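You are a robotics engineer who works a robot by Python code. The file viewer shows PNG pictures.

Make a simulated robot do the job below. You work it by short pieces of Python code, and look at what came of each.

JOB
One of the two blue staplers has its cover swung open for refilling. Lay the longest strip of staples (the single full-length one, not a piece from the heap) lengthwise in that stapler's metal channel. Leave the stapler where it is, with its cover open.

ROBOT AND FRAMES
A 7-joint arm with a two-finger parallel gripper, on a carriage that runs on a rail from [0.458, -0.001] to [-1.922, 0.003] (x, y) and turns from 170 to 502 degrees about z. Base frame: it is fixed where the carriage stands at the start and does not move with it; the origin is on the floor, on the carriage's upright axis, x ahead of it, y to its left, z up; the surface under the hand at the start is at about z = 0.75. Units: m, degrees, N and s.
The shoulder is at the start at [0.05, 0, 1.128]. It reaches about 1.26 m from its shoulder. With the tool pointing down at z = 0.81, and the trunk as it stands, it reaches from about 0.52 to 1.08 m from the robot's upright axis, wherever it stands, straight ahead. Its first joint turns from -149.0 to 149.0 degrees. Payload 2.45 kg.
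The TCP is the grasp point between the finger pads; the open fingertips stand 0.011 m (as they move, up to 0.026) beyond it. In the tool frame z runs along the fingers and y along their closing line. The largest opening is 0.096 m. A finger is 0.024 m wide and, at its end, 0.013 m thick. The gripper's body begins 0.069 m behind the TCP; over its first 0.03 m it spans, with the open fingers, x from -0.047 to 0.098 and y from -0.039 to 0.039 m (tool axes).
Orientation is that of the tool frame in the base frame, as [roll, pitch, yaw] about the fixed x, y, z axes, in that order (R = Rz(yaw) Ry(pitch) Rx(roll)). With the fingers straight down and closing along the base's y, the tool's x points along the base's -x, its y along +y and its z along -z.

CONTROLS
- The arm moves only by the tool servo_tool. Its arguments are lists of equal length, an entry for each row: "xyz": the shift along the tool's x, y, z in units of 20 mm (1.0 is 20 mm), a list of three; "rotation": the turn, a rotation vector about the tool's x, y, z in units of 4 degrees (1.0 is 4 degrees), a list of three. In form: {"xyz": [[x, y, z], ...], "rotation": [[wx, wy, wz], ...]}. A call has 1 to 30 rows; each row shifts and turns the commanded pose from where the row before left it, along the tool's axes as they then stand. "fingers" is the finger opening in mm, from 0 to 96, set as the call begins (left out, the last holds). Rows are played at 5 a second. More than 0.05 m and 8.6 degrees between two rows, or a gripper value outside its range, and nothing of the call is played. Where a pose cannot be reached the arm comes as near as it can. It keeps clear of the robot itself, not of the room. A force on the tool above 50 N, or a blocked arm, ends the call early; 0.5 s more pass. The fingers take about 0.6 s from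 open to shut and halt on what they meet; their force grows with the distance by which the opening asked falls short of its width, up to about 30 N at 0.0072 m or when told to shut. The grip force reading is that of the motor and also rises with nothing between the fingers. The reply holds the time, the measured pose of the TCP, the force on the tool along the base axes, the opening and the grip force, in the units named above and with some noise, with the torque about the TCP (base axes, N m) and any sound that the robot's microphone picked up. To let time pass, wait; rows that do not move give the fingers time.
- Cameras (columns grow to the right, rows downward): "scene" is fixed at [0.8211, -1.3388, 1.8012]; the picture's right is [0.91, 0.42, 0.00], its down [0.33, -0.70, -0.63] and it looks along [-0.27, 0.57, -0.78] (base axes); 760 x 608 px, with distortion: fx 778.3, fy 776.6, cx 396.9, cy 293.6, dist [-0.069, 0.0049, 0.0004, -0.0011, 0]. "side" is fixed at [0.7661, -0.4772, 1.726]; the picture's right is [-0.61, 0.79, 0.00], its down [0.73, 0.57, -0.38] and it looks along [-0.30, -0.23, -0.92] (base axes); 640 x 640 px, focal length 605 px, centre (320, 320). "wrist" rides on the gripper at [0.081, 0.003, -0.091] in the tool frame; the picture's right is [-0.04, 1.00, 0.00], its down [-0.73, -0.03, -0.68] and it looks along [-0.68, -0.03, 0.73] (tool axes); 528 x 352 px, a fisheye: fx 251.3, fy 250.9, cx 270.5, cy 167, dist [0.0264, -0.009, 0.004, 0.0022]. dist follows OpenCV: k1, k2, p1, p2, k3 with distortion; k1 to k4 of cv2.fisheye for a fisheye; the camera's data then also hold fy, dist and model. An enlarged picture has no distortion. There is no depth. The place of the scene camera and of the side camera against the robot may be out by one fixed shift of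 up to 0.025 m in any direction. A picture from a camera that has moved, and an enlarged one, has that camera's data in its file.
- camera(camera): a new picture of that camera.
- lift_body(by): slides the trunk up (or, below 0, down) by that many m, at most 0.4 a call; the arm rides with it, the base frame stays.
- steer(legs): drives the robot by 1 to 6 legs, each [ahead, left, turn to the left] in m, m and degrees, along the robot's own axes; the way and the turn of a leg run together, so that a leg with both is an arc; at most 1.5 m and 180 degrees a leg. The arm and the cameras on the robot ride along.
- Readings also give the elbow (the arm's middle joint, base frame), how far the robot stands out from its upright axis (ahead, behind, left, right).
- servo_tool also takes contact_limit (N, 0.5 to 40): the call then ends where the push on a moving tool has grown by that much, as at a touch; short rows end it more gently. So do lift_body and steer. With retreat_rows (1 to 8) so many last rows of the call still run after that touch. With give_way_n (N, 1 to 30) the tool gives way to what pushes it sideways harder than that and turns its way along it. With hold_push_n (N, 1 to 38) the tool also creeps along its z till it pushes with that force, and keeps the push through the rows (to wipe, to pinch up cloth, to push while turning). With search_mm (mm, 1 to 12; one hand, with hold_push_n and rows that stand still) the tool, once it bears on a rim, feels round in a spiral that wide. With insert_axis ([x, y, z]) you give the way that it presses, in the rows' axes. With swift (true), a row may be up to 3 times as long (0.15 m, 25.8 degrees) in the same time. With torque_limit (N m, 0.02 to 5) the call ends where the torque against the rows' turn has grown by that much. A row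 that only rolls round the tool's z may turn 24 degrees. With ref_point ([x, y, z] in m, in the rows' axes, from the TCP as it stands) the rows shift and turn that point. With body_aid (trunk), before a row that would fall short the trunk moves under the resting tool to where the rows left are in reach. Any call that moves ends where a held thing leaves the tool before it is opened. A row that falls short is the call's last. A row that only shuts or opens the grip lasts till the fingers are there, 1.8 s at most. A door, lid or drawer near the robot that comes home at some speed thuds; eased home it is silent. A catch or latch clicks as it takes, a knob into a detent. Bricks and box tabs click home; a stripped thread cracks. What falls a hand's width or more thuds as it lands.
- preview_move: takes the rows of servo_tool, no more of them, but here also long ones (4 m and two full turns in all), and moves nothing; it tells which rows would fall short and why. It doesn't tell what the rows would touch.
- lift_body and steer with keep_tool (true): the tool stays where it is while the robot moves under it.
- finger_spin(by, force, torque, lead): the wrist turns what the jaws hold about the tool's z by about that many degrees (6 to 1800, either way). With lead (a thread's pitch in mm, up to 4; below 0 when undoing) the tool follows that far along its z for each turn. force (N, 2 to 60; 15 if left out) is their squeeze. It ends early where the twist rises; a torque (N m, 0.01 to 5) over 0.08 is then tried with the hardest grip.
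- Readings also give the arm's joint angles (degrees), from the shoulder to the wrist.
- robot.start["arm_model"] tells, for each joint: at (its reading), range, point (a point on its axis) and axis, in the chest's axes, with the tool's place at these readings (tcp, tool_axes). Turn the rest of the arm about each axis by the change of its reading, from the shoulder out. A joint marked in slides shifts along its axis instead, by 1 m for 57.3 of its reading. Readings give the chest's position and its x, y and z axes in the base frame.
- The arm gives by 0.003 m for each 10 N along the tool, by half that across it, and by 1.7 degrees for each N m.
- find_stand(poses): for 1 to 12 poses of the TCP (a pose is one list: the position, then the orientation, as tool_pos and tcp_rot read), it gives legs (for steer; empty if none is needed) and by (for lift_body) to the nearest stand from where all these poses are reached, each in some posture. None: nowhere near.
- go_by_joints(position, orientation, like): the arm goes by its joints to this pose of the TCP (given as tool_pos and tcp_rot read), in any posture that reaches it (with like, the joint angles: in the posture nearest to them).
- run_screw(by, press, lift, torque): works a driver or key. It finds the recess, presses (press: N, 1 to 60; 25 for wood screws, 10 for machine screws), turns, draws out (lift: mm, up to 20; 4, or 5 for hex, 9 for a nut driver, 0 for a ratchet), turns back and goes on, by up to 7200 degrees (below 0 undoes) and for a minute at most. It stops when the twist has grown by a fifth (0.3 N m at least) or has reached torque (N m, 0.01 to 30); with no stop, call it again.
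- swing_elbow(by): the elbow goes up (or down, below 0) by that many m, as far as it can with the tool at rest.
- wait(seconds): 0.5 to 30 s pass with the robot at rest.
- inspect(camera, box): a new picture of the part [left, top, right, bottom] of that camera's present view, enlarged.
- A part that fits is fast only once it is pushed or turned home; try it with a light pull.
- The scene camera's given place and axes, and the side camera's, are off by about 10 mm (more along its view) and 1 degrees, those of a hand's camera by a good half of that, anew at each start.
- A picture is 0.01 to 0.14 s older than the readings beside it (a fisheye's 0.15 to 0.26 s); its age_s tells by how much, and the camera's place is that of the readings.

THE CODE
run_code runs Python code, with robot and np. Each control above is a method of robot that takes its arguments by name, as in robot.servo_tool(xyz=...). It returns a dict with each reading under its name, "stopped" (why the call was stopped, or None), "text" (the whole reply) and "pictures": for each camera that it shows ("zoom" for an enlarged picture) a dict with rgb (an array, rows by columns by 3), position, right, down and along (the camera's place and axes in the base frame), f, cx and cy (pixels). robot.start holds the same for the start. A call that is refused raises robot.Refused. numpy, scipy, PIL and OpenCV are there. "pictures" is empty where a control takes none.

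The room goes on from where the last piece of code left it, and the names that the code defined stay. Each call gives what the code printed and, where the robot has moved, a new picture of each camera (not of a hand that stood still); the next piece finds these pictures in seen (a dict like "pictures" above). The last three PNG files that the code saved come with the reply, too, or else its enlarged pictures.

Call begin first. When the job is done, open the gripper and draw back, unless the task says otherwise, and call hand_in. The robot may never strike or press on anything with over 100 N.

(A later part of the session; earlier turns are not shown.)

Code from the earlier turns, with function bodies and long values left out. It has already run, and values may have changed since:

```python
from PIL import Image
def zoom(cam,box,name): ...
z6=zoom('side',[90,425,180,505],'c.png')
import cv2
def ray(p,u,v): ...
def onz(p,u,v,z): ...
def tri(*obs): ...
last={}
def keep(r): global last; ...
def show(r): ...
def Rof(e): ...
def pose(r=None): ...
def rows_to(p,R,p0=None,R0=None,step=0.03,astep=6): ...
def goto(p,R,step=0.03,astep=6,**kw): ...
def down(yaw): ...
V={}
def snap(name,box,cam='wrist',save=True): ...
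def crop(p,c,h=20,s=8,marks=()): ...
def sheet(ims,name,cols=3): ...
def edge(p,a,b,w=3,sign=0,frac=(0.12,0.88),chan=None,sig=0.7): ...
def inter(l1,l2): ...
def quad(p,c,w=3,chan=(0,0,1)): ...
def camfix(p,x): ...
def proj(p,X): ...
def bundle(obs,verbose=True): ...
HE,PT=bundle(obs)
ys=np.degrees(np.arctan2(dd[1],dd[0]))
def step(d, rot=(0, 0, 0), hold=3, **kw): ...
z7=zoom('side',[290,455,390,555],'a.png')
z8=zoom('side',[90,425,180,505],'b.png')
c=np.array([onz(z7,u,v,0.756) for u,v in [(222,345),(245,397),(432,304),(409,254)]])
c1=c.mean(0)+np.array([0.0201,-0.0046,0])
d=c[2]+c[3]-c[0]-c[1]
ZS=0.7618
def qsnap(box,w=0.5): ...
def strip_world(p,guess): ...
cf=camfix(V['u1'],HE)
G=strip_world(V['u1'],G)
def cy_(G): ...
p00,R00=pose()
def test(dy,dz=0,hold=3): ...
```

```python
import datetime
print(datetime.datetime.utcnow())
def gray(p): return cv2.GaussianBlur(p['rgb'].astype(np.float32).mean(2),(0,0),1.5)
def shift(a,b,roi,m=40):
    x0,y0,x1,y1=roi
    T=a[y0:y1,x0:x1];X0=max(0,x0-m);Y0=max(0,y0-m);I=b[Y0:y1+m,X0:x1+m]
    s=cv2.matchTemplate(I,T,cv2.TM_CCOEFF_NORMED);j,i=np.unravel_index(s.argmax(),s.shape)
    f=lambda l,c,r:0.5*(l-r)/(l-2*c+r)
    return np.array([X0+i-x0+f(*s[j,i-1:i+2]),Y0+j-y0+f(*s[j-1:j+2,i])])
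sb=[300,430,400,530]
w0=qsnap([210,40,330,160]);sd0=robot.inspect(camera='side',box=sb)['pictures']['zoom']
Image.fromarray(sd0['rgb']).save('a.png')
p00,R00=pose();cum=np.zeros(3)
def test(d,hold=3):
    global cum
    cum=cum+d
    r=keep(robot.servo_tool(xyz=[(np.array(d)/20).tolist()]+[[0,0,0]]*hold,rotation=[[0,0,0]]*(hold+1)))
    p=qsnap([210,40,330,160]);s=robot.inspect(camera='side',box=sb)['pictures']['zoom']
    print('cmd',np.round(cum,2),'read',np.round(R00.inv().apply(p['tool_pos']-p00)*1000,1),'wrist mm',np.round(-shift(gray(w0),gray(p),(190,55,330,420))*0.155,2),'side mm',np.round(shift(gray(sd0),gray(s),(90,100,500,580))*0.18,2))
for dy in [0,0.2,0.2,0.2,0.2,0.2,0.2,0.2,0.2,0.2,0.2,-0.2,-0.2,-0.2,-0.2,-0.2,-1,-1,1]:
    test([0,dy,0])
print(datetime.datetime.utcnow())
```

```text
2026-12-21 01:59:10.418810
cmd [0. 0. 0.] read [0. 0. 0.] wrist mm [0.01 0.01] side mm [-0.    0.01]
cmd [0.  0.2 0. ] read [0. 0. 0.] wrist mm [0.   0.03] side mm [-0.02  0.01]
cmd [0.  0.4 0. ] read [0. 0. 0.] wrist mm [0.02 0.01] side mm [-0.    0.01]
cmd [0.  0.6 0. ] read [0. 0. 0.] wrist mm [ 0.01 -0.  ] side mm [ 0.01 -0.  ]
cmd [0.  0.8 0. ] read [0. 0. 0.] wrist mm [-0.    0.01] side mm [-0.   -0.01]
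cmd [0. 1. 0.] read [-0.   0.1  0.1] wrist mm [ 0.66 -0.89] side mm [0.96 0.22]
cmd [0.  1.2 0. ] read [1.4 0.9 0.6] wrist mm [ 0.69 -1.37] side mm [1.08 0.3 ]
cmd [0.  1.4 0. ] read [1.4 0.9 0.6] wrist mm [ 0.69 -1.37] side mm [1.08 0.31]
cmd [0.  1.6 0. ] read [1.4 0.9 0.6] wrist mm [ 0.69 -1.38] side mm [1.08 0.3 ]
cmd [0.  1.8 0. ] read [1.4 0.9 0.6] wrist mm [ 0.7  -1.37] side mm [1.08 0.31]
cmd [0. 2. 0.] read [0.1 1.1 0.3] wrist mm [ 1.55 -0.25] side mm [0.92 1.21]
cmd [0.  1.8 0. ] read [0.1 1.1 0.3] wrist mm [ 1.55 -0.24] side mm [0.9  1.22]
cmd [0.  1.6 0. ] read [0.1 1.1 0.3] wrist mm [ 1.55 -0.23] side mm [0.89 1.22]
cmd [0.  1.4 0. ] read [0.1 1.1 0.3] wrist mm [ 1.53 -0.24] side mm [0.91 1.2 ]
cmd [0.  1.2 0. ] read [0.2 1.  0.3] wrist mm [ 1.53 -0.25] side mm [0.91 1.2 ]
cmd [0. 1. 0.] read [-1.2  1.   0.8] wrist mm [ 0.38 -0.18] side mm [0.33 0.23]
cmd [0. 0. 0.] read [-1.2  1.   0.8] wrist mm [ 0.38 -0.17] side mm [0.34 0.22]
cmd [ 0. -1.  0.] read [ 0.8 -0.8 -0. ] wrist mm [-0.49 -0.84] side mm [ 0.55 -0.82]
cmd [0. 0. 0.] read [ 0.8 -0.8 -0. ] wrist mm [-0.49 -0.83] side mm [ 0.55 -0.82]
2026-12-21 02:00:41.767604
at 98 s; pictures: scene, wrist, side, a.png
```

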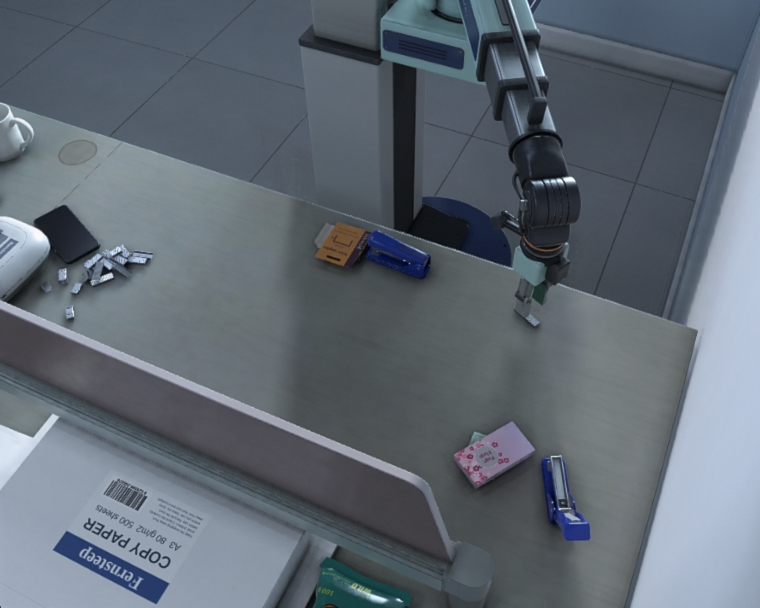

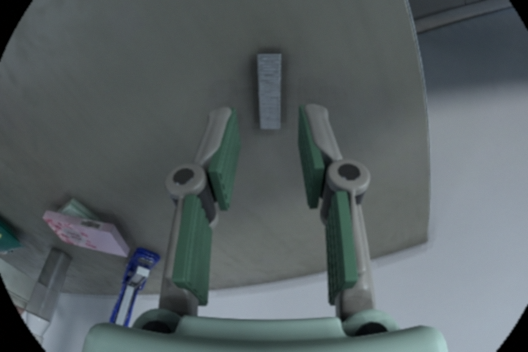

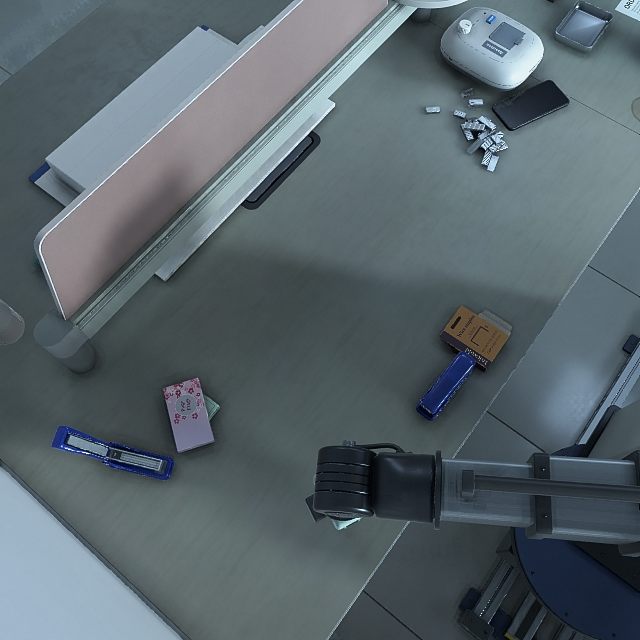

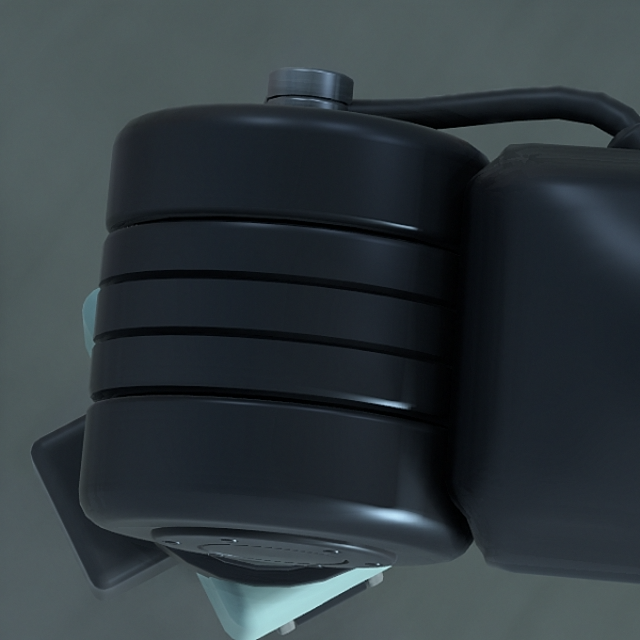

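```python
w0=qsnap([210,40,330,160]);sd0=robot.inspect(camera='side',box=sb)['pictures']['zoom']
scb=[490,270,570,334]
sc0=robot.inspect(camera='scene',box=scb)['pictures']['zoom'];Image.fromarray(sc0['rgb']).save('a.png')
p00,R00=pose()
for by in [-0.002,-0.001,-0.0005,-0.0005,0.004]:
    try:
        r=keep(robot.lift_body(by=by))
    except robot.Refused as e:
        print('refused',by,e);continue
    p=qsnap([210,40,330,160]);s=robot.inspect(camera='side',box=sb)['pictures']['zoom']
    print(by,r['stopped'],last['chest position'],last['trunk travel left (down, up)'],'read',np.round(R00.inv().apply(p['tool_pos']-p00)*1000,1),'wrist mm',np.round(-shift(gray(w0),gray(p),(190,55,330,420))*0.155,2),'side mm',np.round(shift(gray(sd0),gray(s),(90,100,500,580))*0.18,2))
print(r['text'])
```

```text
-0.002 None [0.3207, -0.0011, 1.129] [-0.631, 0.079] read [-0.5  1.1  2.2] wrist mm [ 0.89 -0.31] side mm [-0.35  1.28]
-0.001 None [0.3207, -0.0011, 1.129] [-0.63, 0.08] read [-0.3  0.8  3.4] wrist mm [ 0.87 -0.77] side mm [-0.39  1.38]
-0.0005 None [0.3208, -0.0003, 1.1268] [-0.63, 0.08] read [-1.1  1.5  5. ] wrist mm [ 0.93 -1.27] side mm [-0.43  1.49]
-0.0005 None [0.3208, -0.0003, 1.1268] [-0.629, 0.081] read [-1.1  1.5  5. ] wrist mm [ 0.9  -1.31] side mm [-0.39  1.49]
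0.004 None [0.3208, -0.0003, 1.1268] [-0.633, 0.077] read [-0.9  0.3  0.5] wrist mm [0.83 0.38] side mm [-0.26  1.07]
time: 103.6
tool_pos: [0.6957, -0.5125, 0.8104]
tcp_rot: [-179.9, 0.5, 155.0]
force: [0.4, 0.4, -0.3]
moment: [-0.02, 0.02, 0.01]
grip_width: 0.0296
finger_force: 0.1
joint angles: [57.7, 80.6, 4.4, 4.4, 0.2, -80.1, -32.6]
elbow: [0.6435, -0.4291, 1.0445]
trunk travel left (down, up): [-0.633, 0.077]
robot x, y, heading: [0.3202, 0.0006, 0.0]
stands out: [0.425, 2.453, 0.27, 0.562]
chest position: [0.3208, -0.0003, 1.1268]
chest axes: [[1.0, 0.0016, 0.0], [-0.0016, 1.0, 0.0], [0.0, 0.0, 1.0]]
at 104 s; pictures: scene, wrist, side, a.png
```

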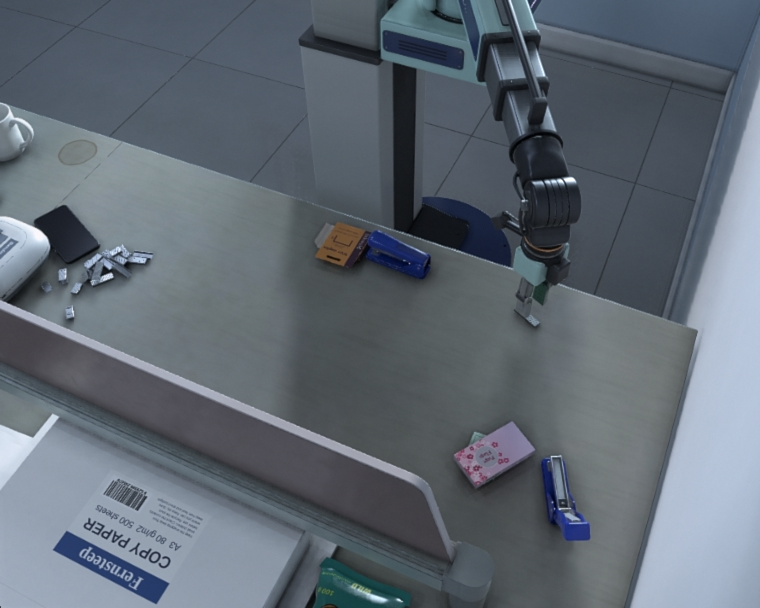

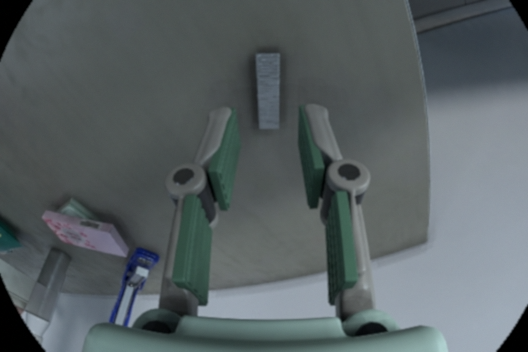

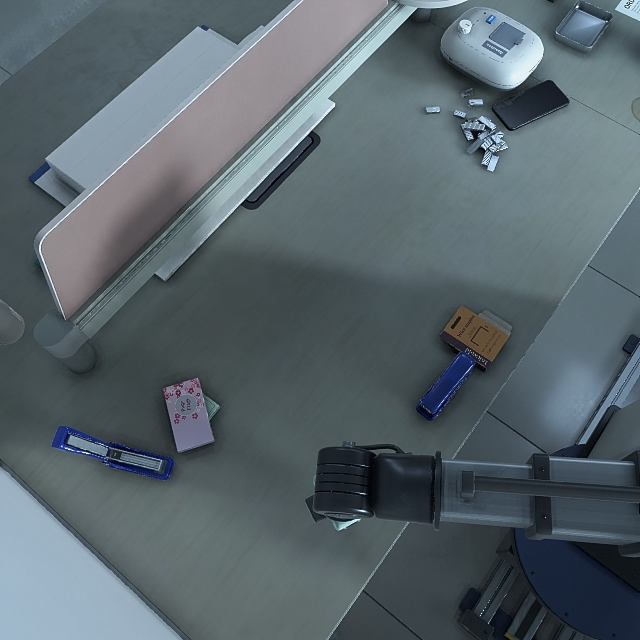

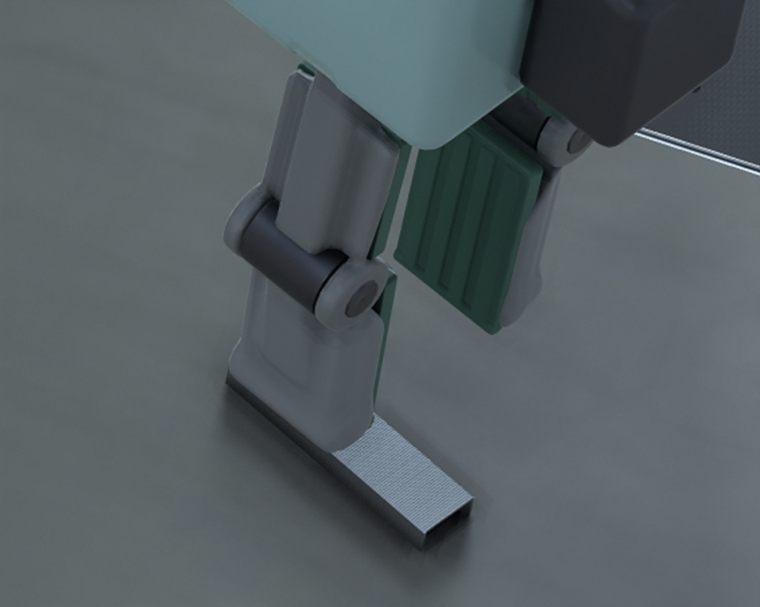

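```python
cs,ys=cy_(G);print(cs,ys)
goto([cs[0],cs[1],0.80],down(ys),fingers=24)
goto([cs[0],cs[1],0.788],down(ys))
p=snap('u2',[210,50,330,170])
q=robot.inspect(camera='scene',box=scb)['pictures']['zoom'];Image.fromarray(q['rgb']).save('a.png')
```

```text
[ 0.6934 -0.5118  0.7618] 152.72686420518713
{'stopped': None, 'time': 105.0, 'tool_pos': [0.693, -0.5097, 0.7998], 'tcp_rot': [-179.8, -0.3, 153.0], 'force': [-0.3, 0.7, 0.5], 'moment': [-0.01, -0.01, -0.01], 'grip_width': 0.0236, 'finger_force': 0.0}
{'stopped': None, 'time': 105.8, 'tool_pos': [0.694, -0.5139, 0.7891], 'tcp_rot': [179.8, 0.1, 152.5], 'force': [-0.3, -0.3, -0.2], 'moment': [0.0, -0.03, -0.01], 'grip_width': 0.0236, 'finger_force': 0.0}
u2 (528, 528, 3) {'position': array([ 0.6222, -0.4722,  0.8767]), 'right': array([0.4962, 0.8683, 0.0029]), 'down': array([ 0.6357, -0.3655,  0.6799]), 'along': array([ 0.5914, -0.3355, -0.7333]), 'f': 1010.6, 'cx': 266.1, 'cy': 515.5, 'age_s': 0.185, 'tool_pos': array([ 0.6939, -0.5139,  0.7887]), 'tcp_rot': [179.8, 0.1, 152.5], 'grip': 0.0236}
at 106 s; pictures: scene, wrist, side, u2.png, a.png
```

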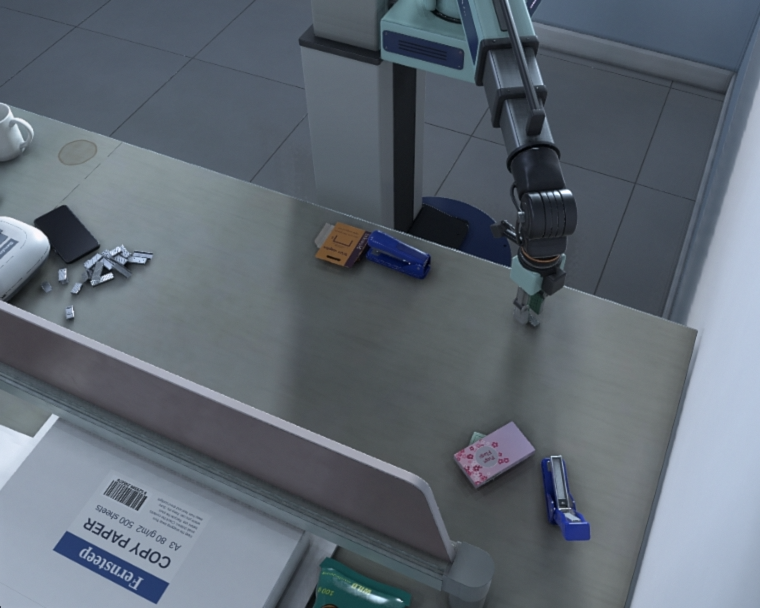

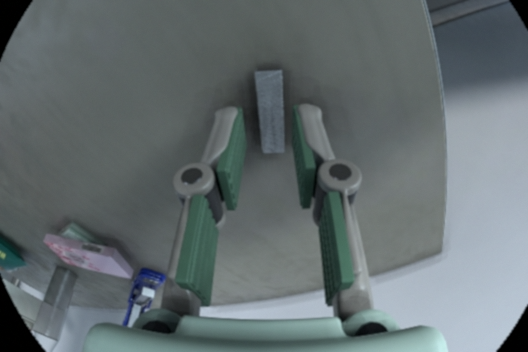

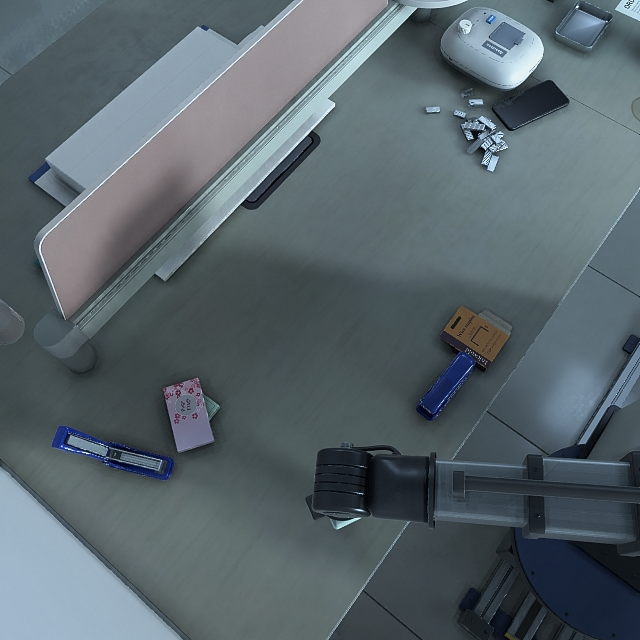

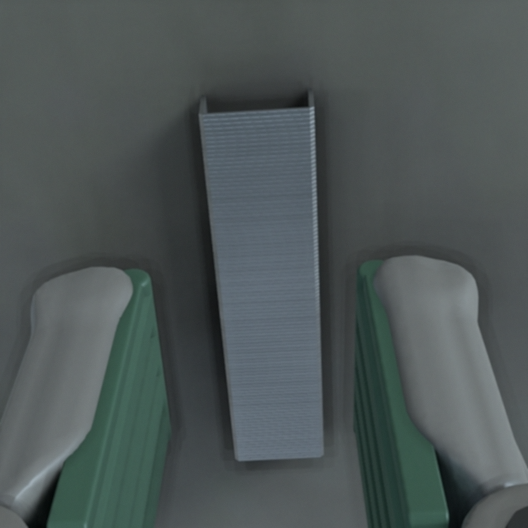

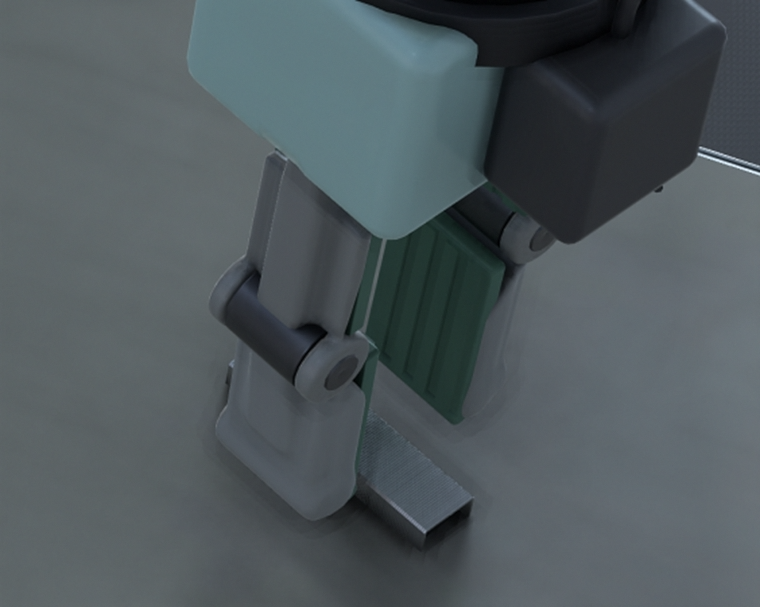

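```python
def tstep(d,rot=(0,0,0),hold=3,**kw):
    r=keep(robot.servo_tool(xyz=[(np.array(d)/20).tolist()]+[[0,0,0]]*hold,rotation=[(np.array(rot)/4).tolist()]+[[0,0,0]]*hold,**kw));return r
show(tstep([0,1.4,0]))
LZ=0
def lift(mm,w=0.8,**kw):
    global LZ
    r=keep(robot.lift_body(by=mm/1000,**kw));LZ+=mm
    st=r['stopped']
    r=keep(robot.wait(seconds=w))
    print('LZ',round(LZ,2),st,r['tool_pos'],'F',r['force'],'M',r['moment'],r['trunk travel left (down, up)'],r['grip_width'])
    return r
lift(-5);lift(-4)
p=snap('u3',[210,50,330,170])
for i in range(12):
    r=lift(-0.6)
    if r['force'][2]>1.5: break
p=snap('u4',[210,50,330,170])
```

```text
{'stopped': None, 'time': 107.2, 'tool_pos': [0.6936, -0.5122, 0.7886], 'tcp_rot': [179.8, 0.1, 152.5], 'force': [-0.3, 0.6, 0.4], 'moment': [0.01, 0.02, 0.01], 'grip_width': 0.0236, 'finger_force': 0.0}
LZ -5 None [0.6946, -0.5122, 0.7832] F [0.3, 0.3, 0.2] M [0.03, 0.05, 0.0] [-0.628, 0.082] 0.0236
LZ -9 None [0.6953, -0.5132, 0.78] F [-0.3, -1.4, 0.5] M [-0.02, 0.01, 0.0] [-0.624, 0.086] 0.0236
u3 (528, 528, 3) {'position': array([ 0.6233, -0.4729,  0.8691]), 'right': array([0.4971, 0.8677, 0.0037]), 'down': array([ 0.6353, -0.3669,  0.6796]), 'along': array([ 0.591 , -0.3354, -0.7336]), 'f': 1010.6, 'cx': 266.1, 'cy': 515.5, 'age_s': 0.181, 'tool_pos': array([ 0.6953, -0.5132,  0.78  ]), 'tcp_rot': [179.8, 0.1, 152.5], 'grip': 0.0236}
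LZ -9.6 None [0.6952, -0.5124, 0.7791] F [-1.1, 0.6, 0.6] M [0.01, -0.02, 0.01] [-0.624, 0.086] 0.0236
LZ -10.2 None [0.6952, -0.5124, 0.7791] F [-0.4, -0.2, 0.4] M [0.02, -0.02, 0.0] [-0.623, 0.087] 0.0236
LZ -10.8 None [0.694, -0.5131, 0.7772] F [0.0, 0.0, -0.2] M [0.0, 0.01, -0.03] [-0.622, 0.088] 0.0236
LZ -11.4 None [0.6937, -0.5127, 0.7769] F [0.2, -0.4, 0.4] M [0.03, 0.01, -0.02] [-0.622, 0.088] 0.0236
LZ -12.0 None [0.6937, -0.5127, 0.7769] F [-0.1, 0.6, -0.2] M [-0.01, -0.01, 0.04] [-0.621, 0.089] 0.0236
LZ -12.6 None [0.6937, -0.5126, 0.7767] F [1.0, -0.7, 2.6] M [-0.01, 0.04, 0.02] [-0.621, 0.089] 0.0236
u4 (528, 528, 3) {'position': array([ 0.6232, -0.4717,  0.8662]), 'right': array([0.4972, 0.8676, 0.0037]), 'down': array([ 0.6363, -0.3675,  0.6782]), 'along': array([ 0.5898, -0.3349, -0.7349]), 'f': 1010.6, 'cx': 266.1, 'cy': 515.5, 'age_s': 0.185, 'tool_pos': array([ 0.6937, -0.5126,  0.7767]), 'tcp_rot': [179.9, 0.1, 152.5], 'grip': 0.0236}
at 119 s; pictures: scene, wrist, side, u3.png, u4.png
```

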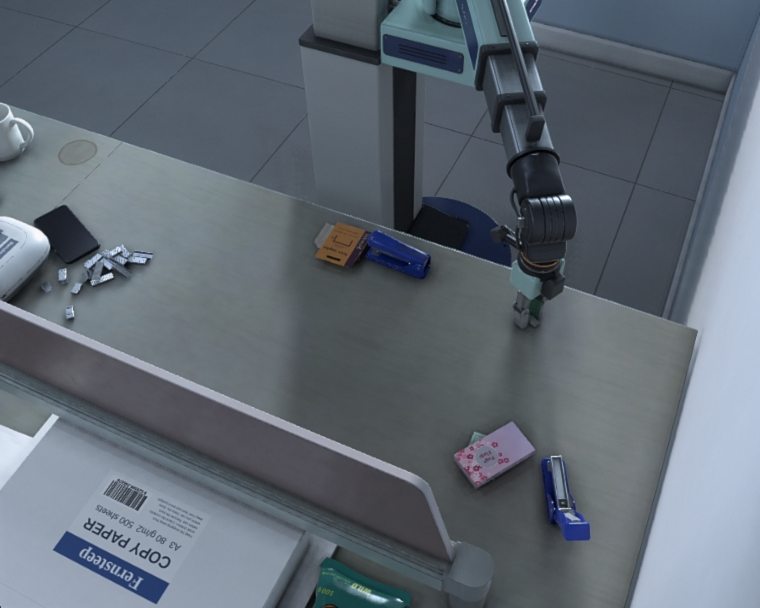

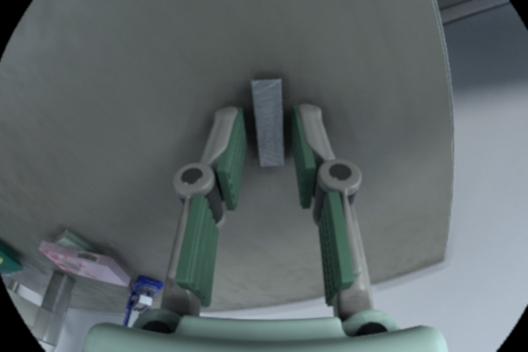

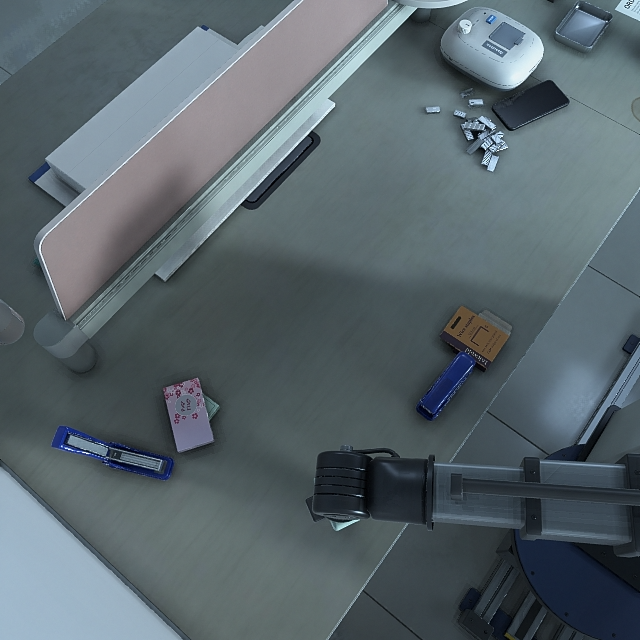

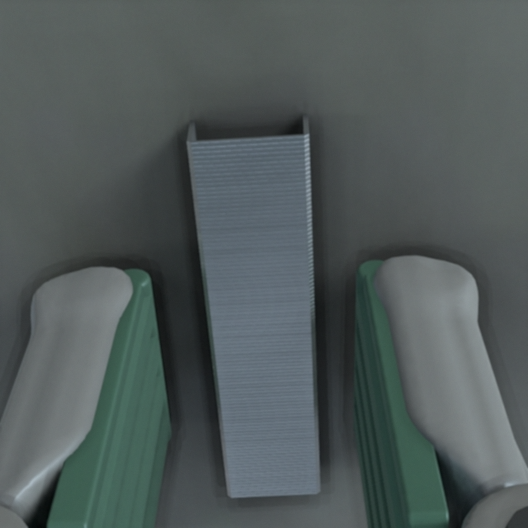

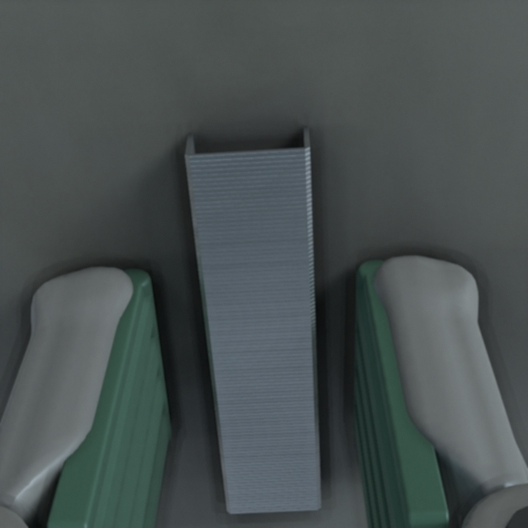

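```python
cf=camfix(V['u4'],HE)
for top,bot in [((185,155),(190,137)),((310,147),(306,129))]:
    T=onz(cf,top[0]+.5,top[1]+.5,ZS)
    print(T,[ (h,np.round(proj(cf,T-[0,0,h/1000]),1)) for h in (5,6,7)],bot)
lift(3.3)
p=snap('u5',[210,50,330,170])
r=tstep([0,0,0],hold=5,fingers=16);show(r)
r=tstep([0,0,0],hold=7,fingers=10.5);show(r)
p=snap('u6',[210,50,330,170])
q=robot.inspect(camera='scene',box=scb)['pictures']['zoom'];Image.fromarray(q['rgb']).save('a.png')
```

```text
[ 0.6685 -0.5043  0.7618] [(5, array([188.7, 136.4])), (6, array([189.3, 132.7])), (7, array([189.9, 129.1]))] (190, 137)
[ 0.6745 -0.4923  0.7618] [(5, array([309.6, 128.5])), (6, array([309.4, 124.9])), (7, array([309.2, 121.3]))] (306, 129)
LZ -9.3 None [0.6941, -0.512, 0.7794] F [-0.8, -1.1, -0.3] M [0.0, 0.0, 0.03] [-0.624, 0.086] 0.0236
u5 (528, 528, 3) {'position': array([ 0.6232, -0.4713,  0.8692]), 'right': array([0.4963, 0.8681, 0.0036]), 'down': array([ 0.6355, -0.3662,  0.6797]), 'along': array([ 0.5914, -0.3351, -0.7335]), 'f': 1010.6, 'cx': 266.1, 'cy': 515.5, 'age_s': 0.213, 'tool_pos': array([ 0.6941, -0.512 ,  0.7794]), 'tcp_rot': [179.8, 0.1, 152.5], 'grip': 0.0236}
{'stopped': None, 'time': 123.0, 'tool_pos': [0.6941, -0.512, 0.7794], 'tcp_rot': [179.8, 0.1, 152.5], 'force': [-0.5, -0.5, 0.0], 'moment': [-0.02, -0.01, -0.01], 'grip_width': 0.0155, 'finger_force': 0.0}
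{'stopped': None, 'time': 125.0, 'tool_pos': [0.6941, -0.5121, 0.7797], 'tcp_rot': [179.8, 0.1, 152.5], 'force': [0.2, -0.8, -0.3], 'moment': [-0.02, 0.0, 0.01], 'grip_width': 0.0126, 'finger_force': 10.2}
u6 (528, 528, 3) {'position': array([ 0.6232, -0.4713,  0.8695]), 'right': array([0.4965, 0.868 , 0.0033]), 'down': array([ 0.6354, -0.3659,  0.6799]), 'along': array([ 0.5914, -0.3355, -0.7332]), 'f': 1010.6, 'cx': 266.1, 'cy': 515.5, 'age_s': 0.198, 'tool_pos': array([ 0.6941, -0.5121,  0.7797]), 'tcp_rot': [179.8, 0.1, 152.5], 'grip': 0.0126}
at 125 s; pictures: scene, wrist, side, u5.png, u6.png, a.png
```

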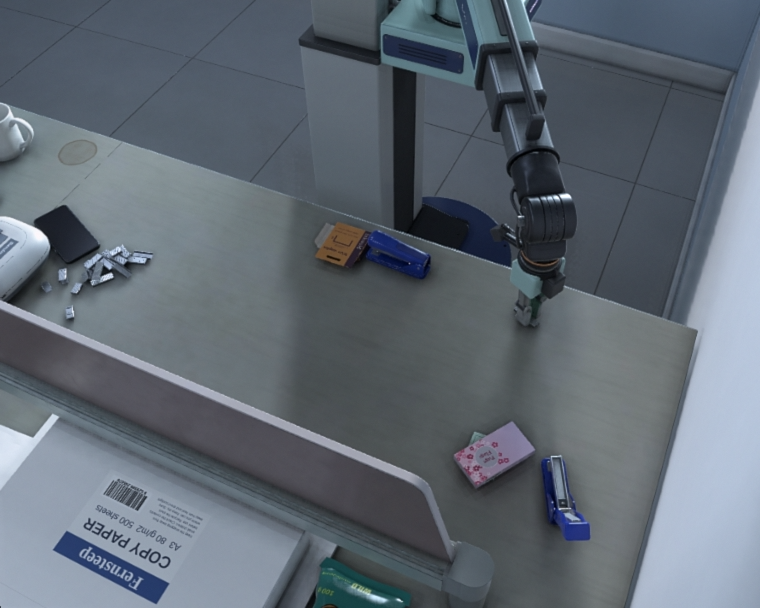

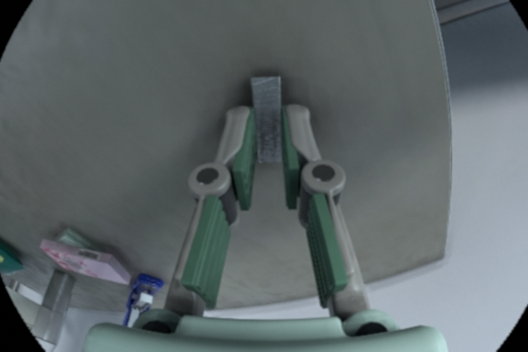

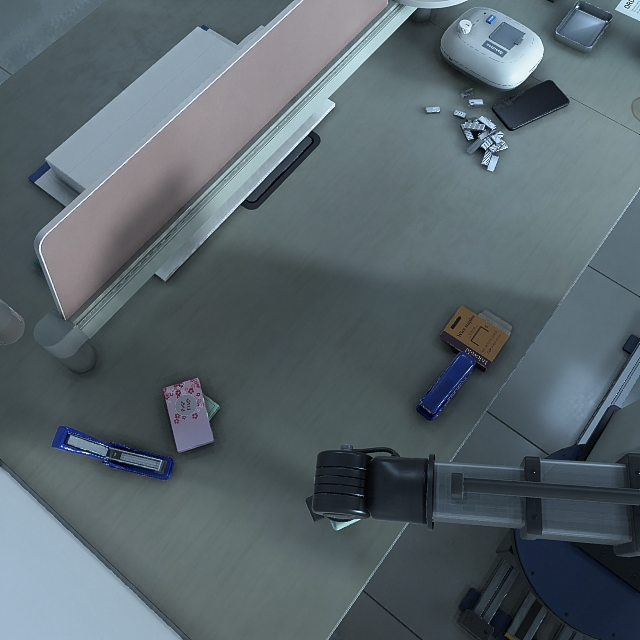

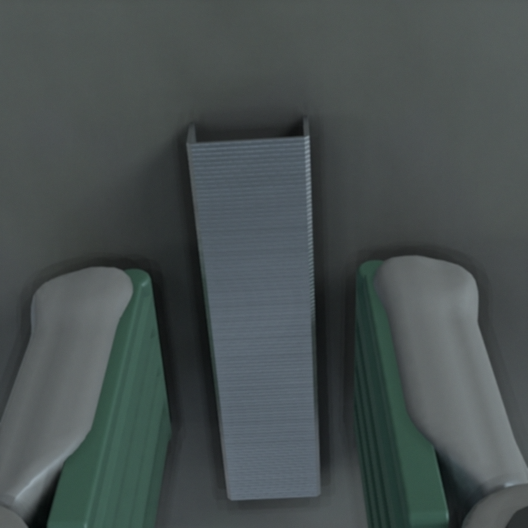

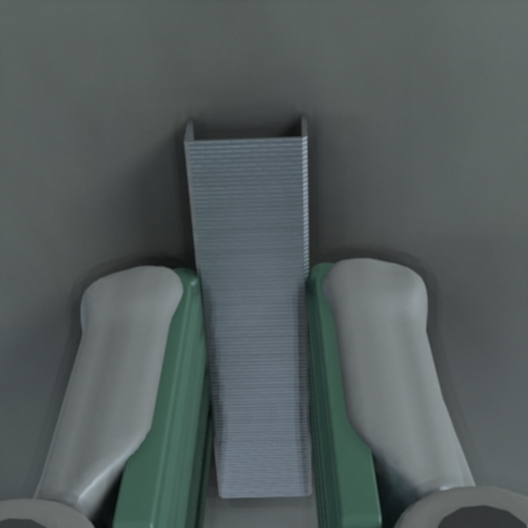

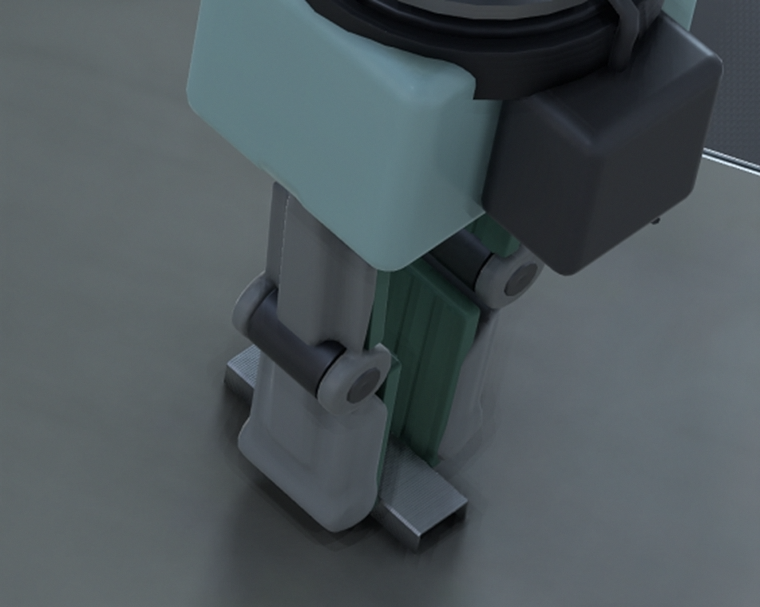

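```python
lift(9.3)
p=snap('u7',[210,50,330,170])
q=robot.inspect(camera='scene',box=scb)['pictures']['zoom'];Image.fromarray(q['rgb']).save('a.png')
print(shift(gray(V['u6']),gray(V['u7']),(200,130,300,170)),shift(gray(V['u6']),gray(V['u7']),(225,470,305,505),m=15))
```

```text
LZ 0.0 None [0.6937, -0.5115, 0.788] F [-0.3, 0.2, -0.4] M [0.02, -0.02, -0.01] [-0.633, 0.077] 0.0126
u7 (528, 528, 3) {'position': array([ 0.624 , -0.4717,  0.8781]), 'right': array([0.4967, 0.8679, 0.0025]), 'down': array([ 0.6359, -0.366 ,  0.6794]), 'along': array([ 0.5907, -0.3359, -0.7337]), 'f': 1010.6, 'cx': 266.1, 'cy': 515.5, 'age_s': 0.192, 'tool_pos': array([ 0.6937, -0.5115,  0.788 ]), 'tcp_rot': [179.8, 0.1, 152.5], 'grip': 0.0126}
[-1.711   0.0315] [-1.1413  0.194 ]
at 128 s; pictures: scene, wrist, side, u7.png, a.png
```

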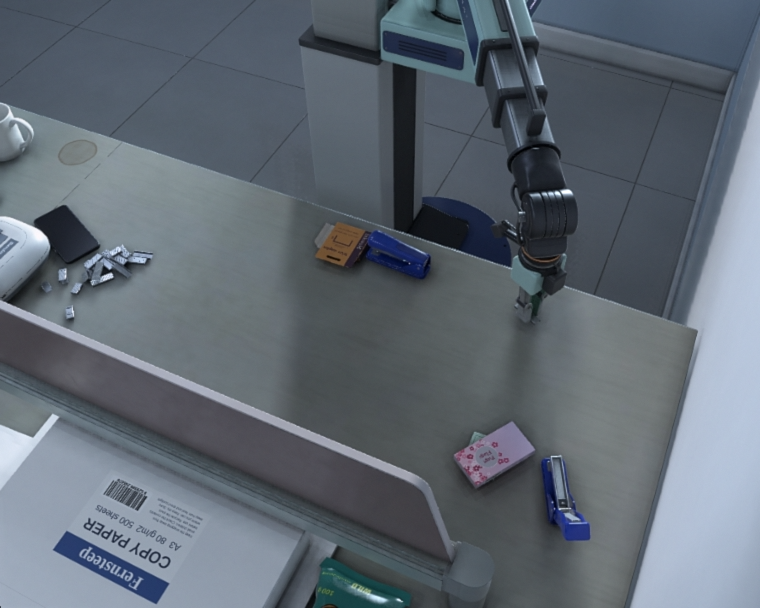

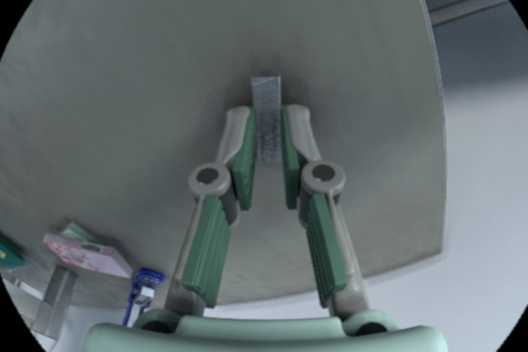

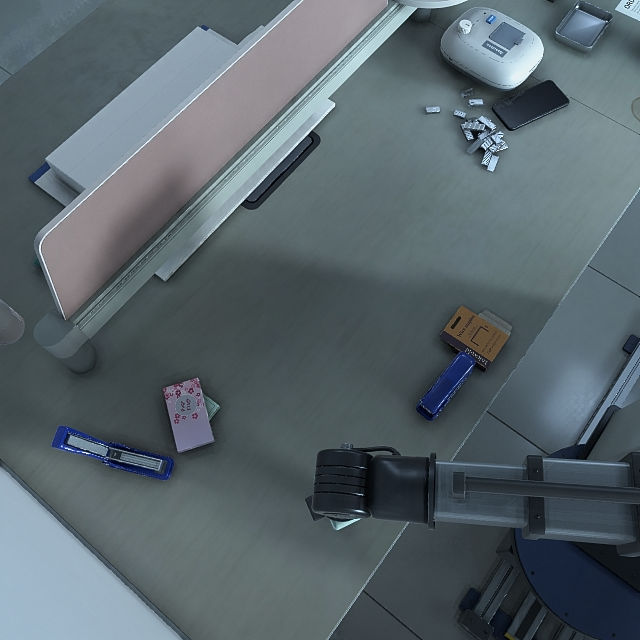

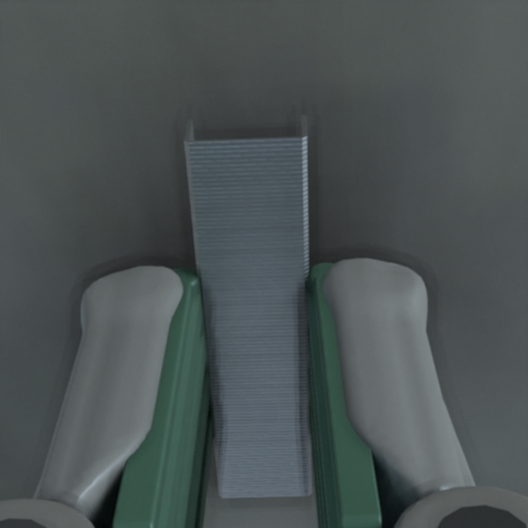

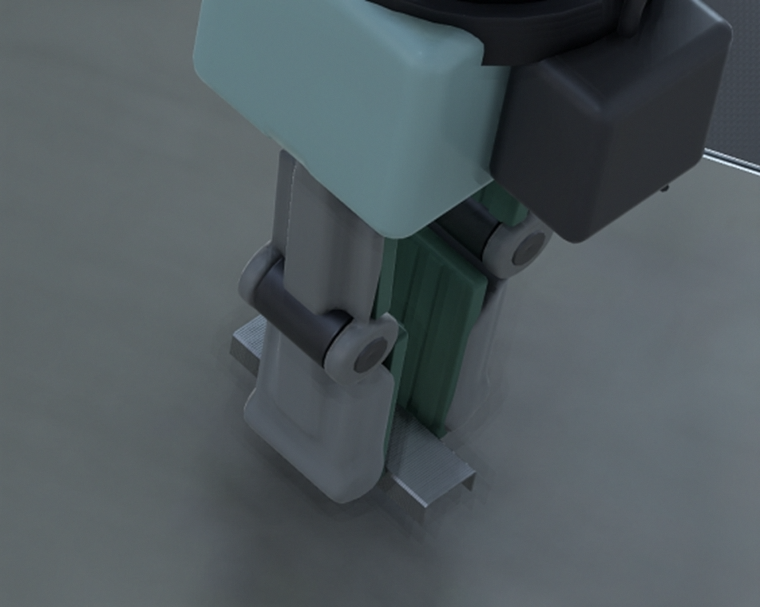

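```python
cf=camfix(V['u6'],HE)
SC=[(184.3,141.3),(308.3,136.3),(312.3,495.3),(219.3,497.5)]
SW=np.array([onz(cf,u+.5,v+.5,ZS) for u,v in SC])
Rt=Rof(V['u6']['tcp_rot']);ST=Rt.inv().apply(SW-V['u6']['tool_pos']);print('strip in tool',ST*1000)
for a,b in [((282,423),(206,347)),((324,422),(226,364))]:
    print(tri((camfix(V['s2'],HE),*a),(camfix(V['s3'],HE),*b)))
ZC=0.7949
c2=camfix(V['s2'],HE)
for u,v in [(271.8,207),(330.5,205),(281,440),(325,440)]: print(onz(c2,u,v,ZC))
goto([0.694,-0.512,0.87],down(152.7),step=0.015)
goto([0.822,-0.773,0.87],down(115),step=0.015,astep=3)
goto([0.832,-0.794,0.84],down(115),step=0.008)
WB=[210,40,330,190]
p=snap('v1',WB)
SB=[520,430,610,502]
q=robot.inspect(camera='scene',box=SB)['pictures']['zoom'];Image.fromarray(q['rgb']).save('a.png')
```

```text
strip in tool [[ 26.3584  -4.9176  17.837 ]
 [ 26.2233   8.6329  17.8845]
 [-26.3876   7.7884  17.9734]
 [-26.2095  -5.6747  17.9261]]
(array([ 0.8391, -0.8262,  0.7916]), [np.float64(0.00014401027815514144), np.float64(0.00014401027815539525)])
(array([ 0.8516, -0.8239,  0.7881]), [np.float64(0.00033882849610618353), np.float64(0.00033882849610644716)])
[ 0.8123 -0.7682  0.7949]
[ 0.8243 -0.7629  0.7949]
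[ 0.8402 -0.8295  0.7949]
[ 0.8519 -0.8246  0.7949]
{'stopped': None, 'time': 129.2, 'tool_pos': [0.6974, -0.5109, 0.8707], 'tcp_rot': [-179.9, -0.2, 153.0], 'force': [0.6, -0.1, -0.1], 'moment': [-0.02, 0.0, 0.04], 'grip_width': 0.0126, 'finger_force': 10.4}
{'stopped': None, 'time': 133.8, 'tool_pos': [0.8194, -0.7743, 0.87], 'tcp_rot': [179.9, 0.0, 114.8], 'force': [0.6, 0.3, -0.3], 'moment': [-0.01, 0.01, 0.02], 'grip_width': 0.0126, 'finger_force': 10.5}
{'stopped': None, 'time': 135.2, 'tool_pos': [0.8309, -0.7934, 0.8413], 'tcp_rot': [179.9, 0.0, 114.8], 'force': [0.6, -0.1, -0.5], 'moment': [-0.03, -0.03, 0.01], 'grip_width': 0.0126, 'finger_force': 10.8}
v1 (528, 528, 3) {'position': array([ 0.8   , -0.7195,  0.9305]), 'right': array([0.9234, 0.3839, 0.0032]), 'down': array([ 0.2794, -0.6776,  0.6803]), 'along': array([ 0.2633, -0.6273, -0.7329]), 'f': 806.1, 'cx': 265.6, 'cy': 452.4, 'age_s': 0.195, 'tool_pos': array([ 0.831 , -0.7934,  0.8413]), 'tcp_rot': [179.9, 0.1, 114.8], 'grip': 0.0126}
at 136 s; pictures: scene, wrist, side, v1.png, a.png
```

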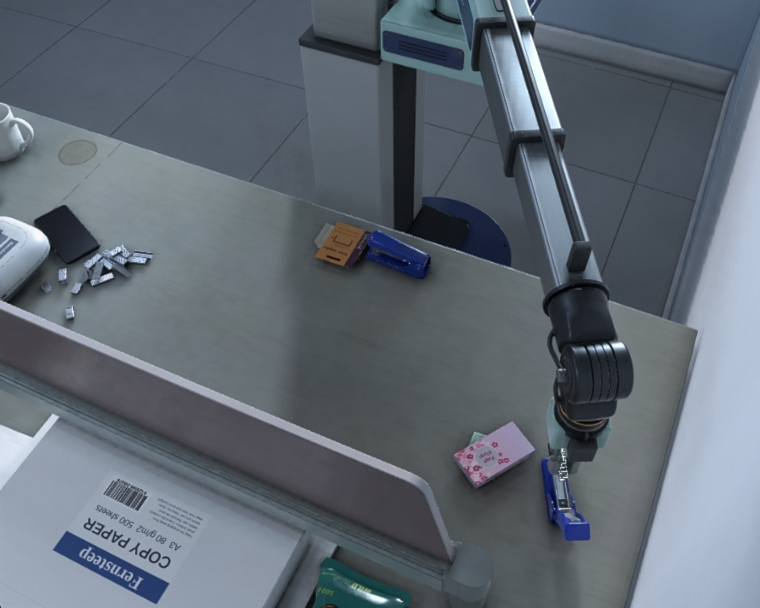

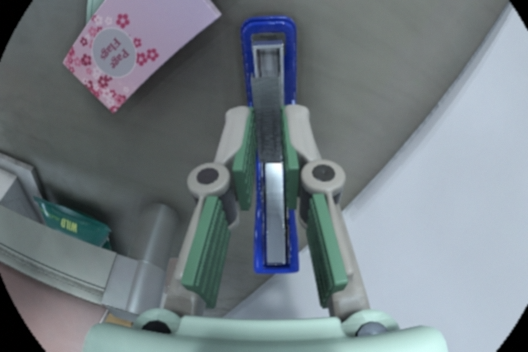

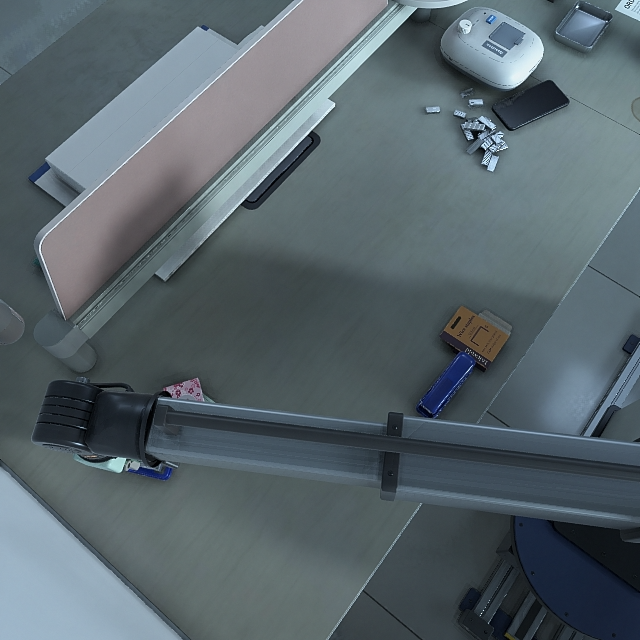

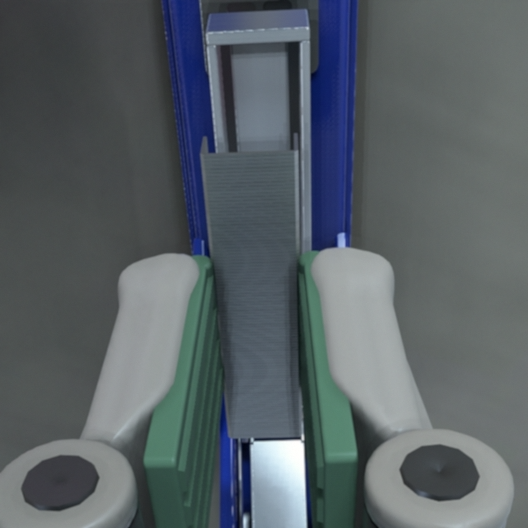

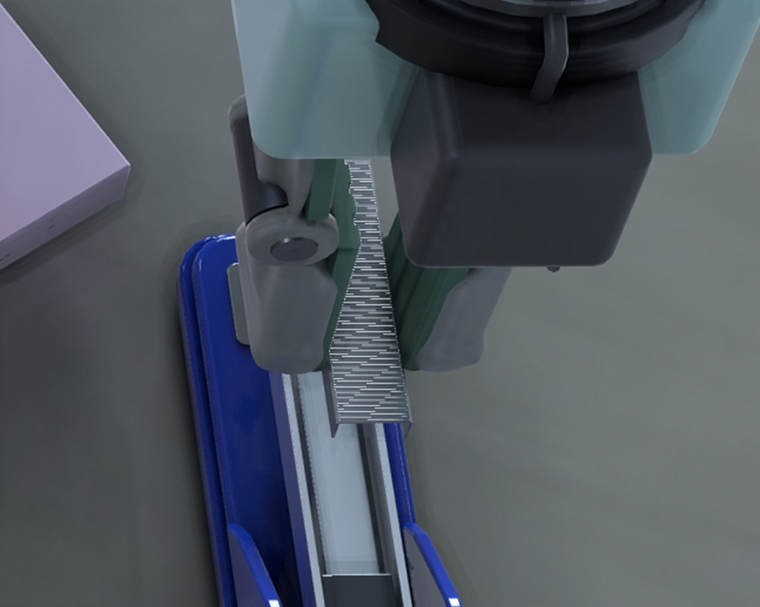

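```python
def plane(p,l):
    o,d1=ray(p,l[0][0]+.5,l[0][1]+.5);o,d2=ray(p,l[1][0]+.5,l[1][1]+.5);n=np.cross(d1,d2);return o,n/np.linalg.norm(n)
def line3(pa,la,pb,lb):
    o,n=plane(pb,lb);out=[]
    for u,v in la:
        c,d=ray(pa,u+.5,v+.5);out.append(c+d*((o-c)@n)/(d@n))
    return np.array(out)
L2o=edge(V['s2'],(264.5,207),(275,430),w=3,sign=-1,chan=(1,0,0))
L2i=edge(V['s2'],(272,207),(281,420),w=3,sign=1,chan=(1,0,0))
R2i=edge(V['s2'],(331,207),(326,420),w=3,sign=-1,chan=(1,0,0))
R2o=edge(V['s2'],(337.5,207),(331,420),w=3,sign=1,chan=(1,0,0))
print(L2o,L2i,R2i,R2o)
N5=edge(V['s5'],(105,316),(314,309.7),w=3,sign=1,chan=(1,0,0))
F5=edge(V['s5'],(95,353),(314,347),w=3,sign=-1,chan=(1,0,0))
print(N5,F5)
c2=camfix(V['s2'],HE);c5=camfix(V['s5'],HE)
for la,lb in [(L2o,N5),(R2o,F5)]:
    X=line3(c2,la,c5,lb);d=X[0]-X[1];print(X,np.degrees(np.arctan2(d[1],d[0])),np.degrees(np.arcsin(d[2]/np.linalg.norm(d))))
for l in (L2o,L2i,R2i,R2o):
    X=np.array([onz(c2,u+.5,v+.5,ZC) for u,v in l]);print(X@np.array([np.sin(np.radians(115)),-np.cos(np.radians(115)),0])*1000)
p=snap('v2',[222,35,310,123])
sheet([crop(V['v2'],(264,150),h=150,s=3)],'b.png',1)
```

```text
(array([264.1797, 207.0151]), array([272.9229, 430.0978])) (array([271.6394, 207.0152]), array([278.6031, 420.1013])) (array([330.5176, 206.9887]), array([325.5467, 419.9894])) (array([337.8663, 207.0112]), array([331.4173, 420.0127]))
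(array([104.9911, 315.706 ]), array([313.9939, 309.4982])) (array([ 94.9988, 352.9571]), array([313.9965, 346.8707]))
[[ 0.8108 -0.7687  0.7954]
 [ 0.8364 -0.8261  0.7963]] 114.05125400942221 -0.799854948662218
[[ 0.826  -0.7626  0.7953]
 [ 0.8502 -0.8166  0.7961]] 114.06063842406677 -0.7954832282042416
[409.9473 408.8616]
[411.6136 410.6302]
[424.7444 423.809 ]
[426.3807 425.4543]
v2 (528, 528, 3) {'position': array([ 0.8   , -0.7195,  0.9306]), 'right': array([0.9234, 0.3839, 0.0032]), 'down': array([ 0.2794, -0.6776,  0.6803]), 'along': array([ 0.2633, -0.6273, -0.7329]), 'f': 1298.4, 'cx': 290.1, 'cy': 757.7, 'age_s': 0.206, 'tool_pos': array([ 0.831 , -0.7935,  0.8414]), 'tcp_rot': [179.9, 0.1, 114.8], 'grip': 0.0126}
at 136 s; pictures: scene, wrist, side, v2.png, b.png
```

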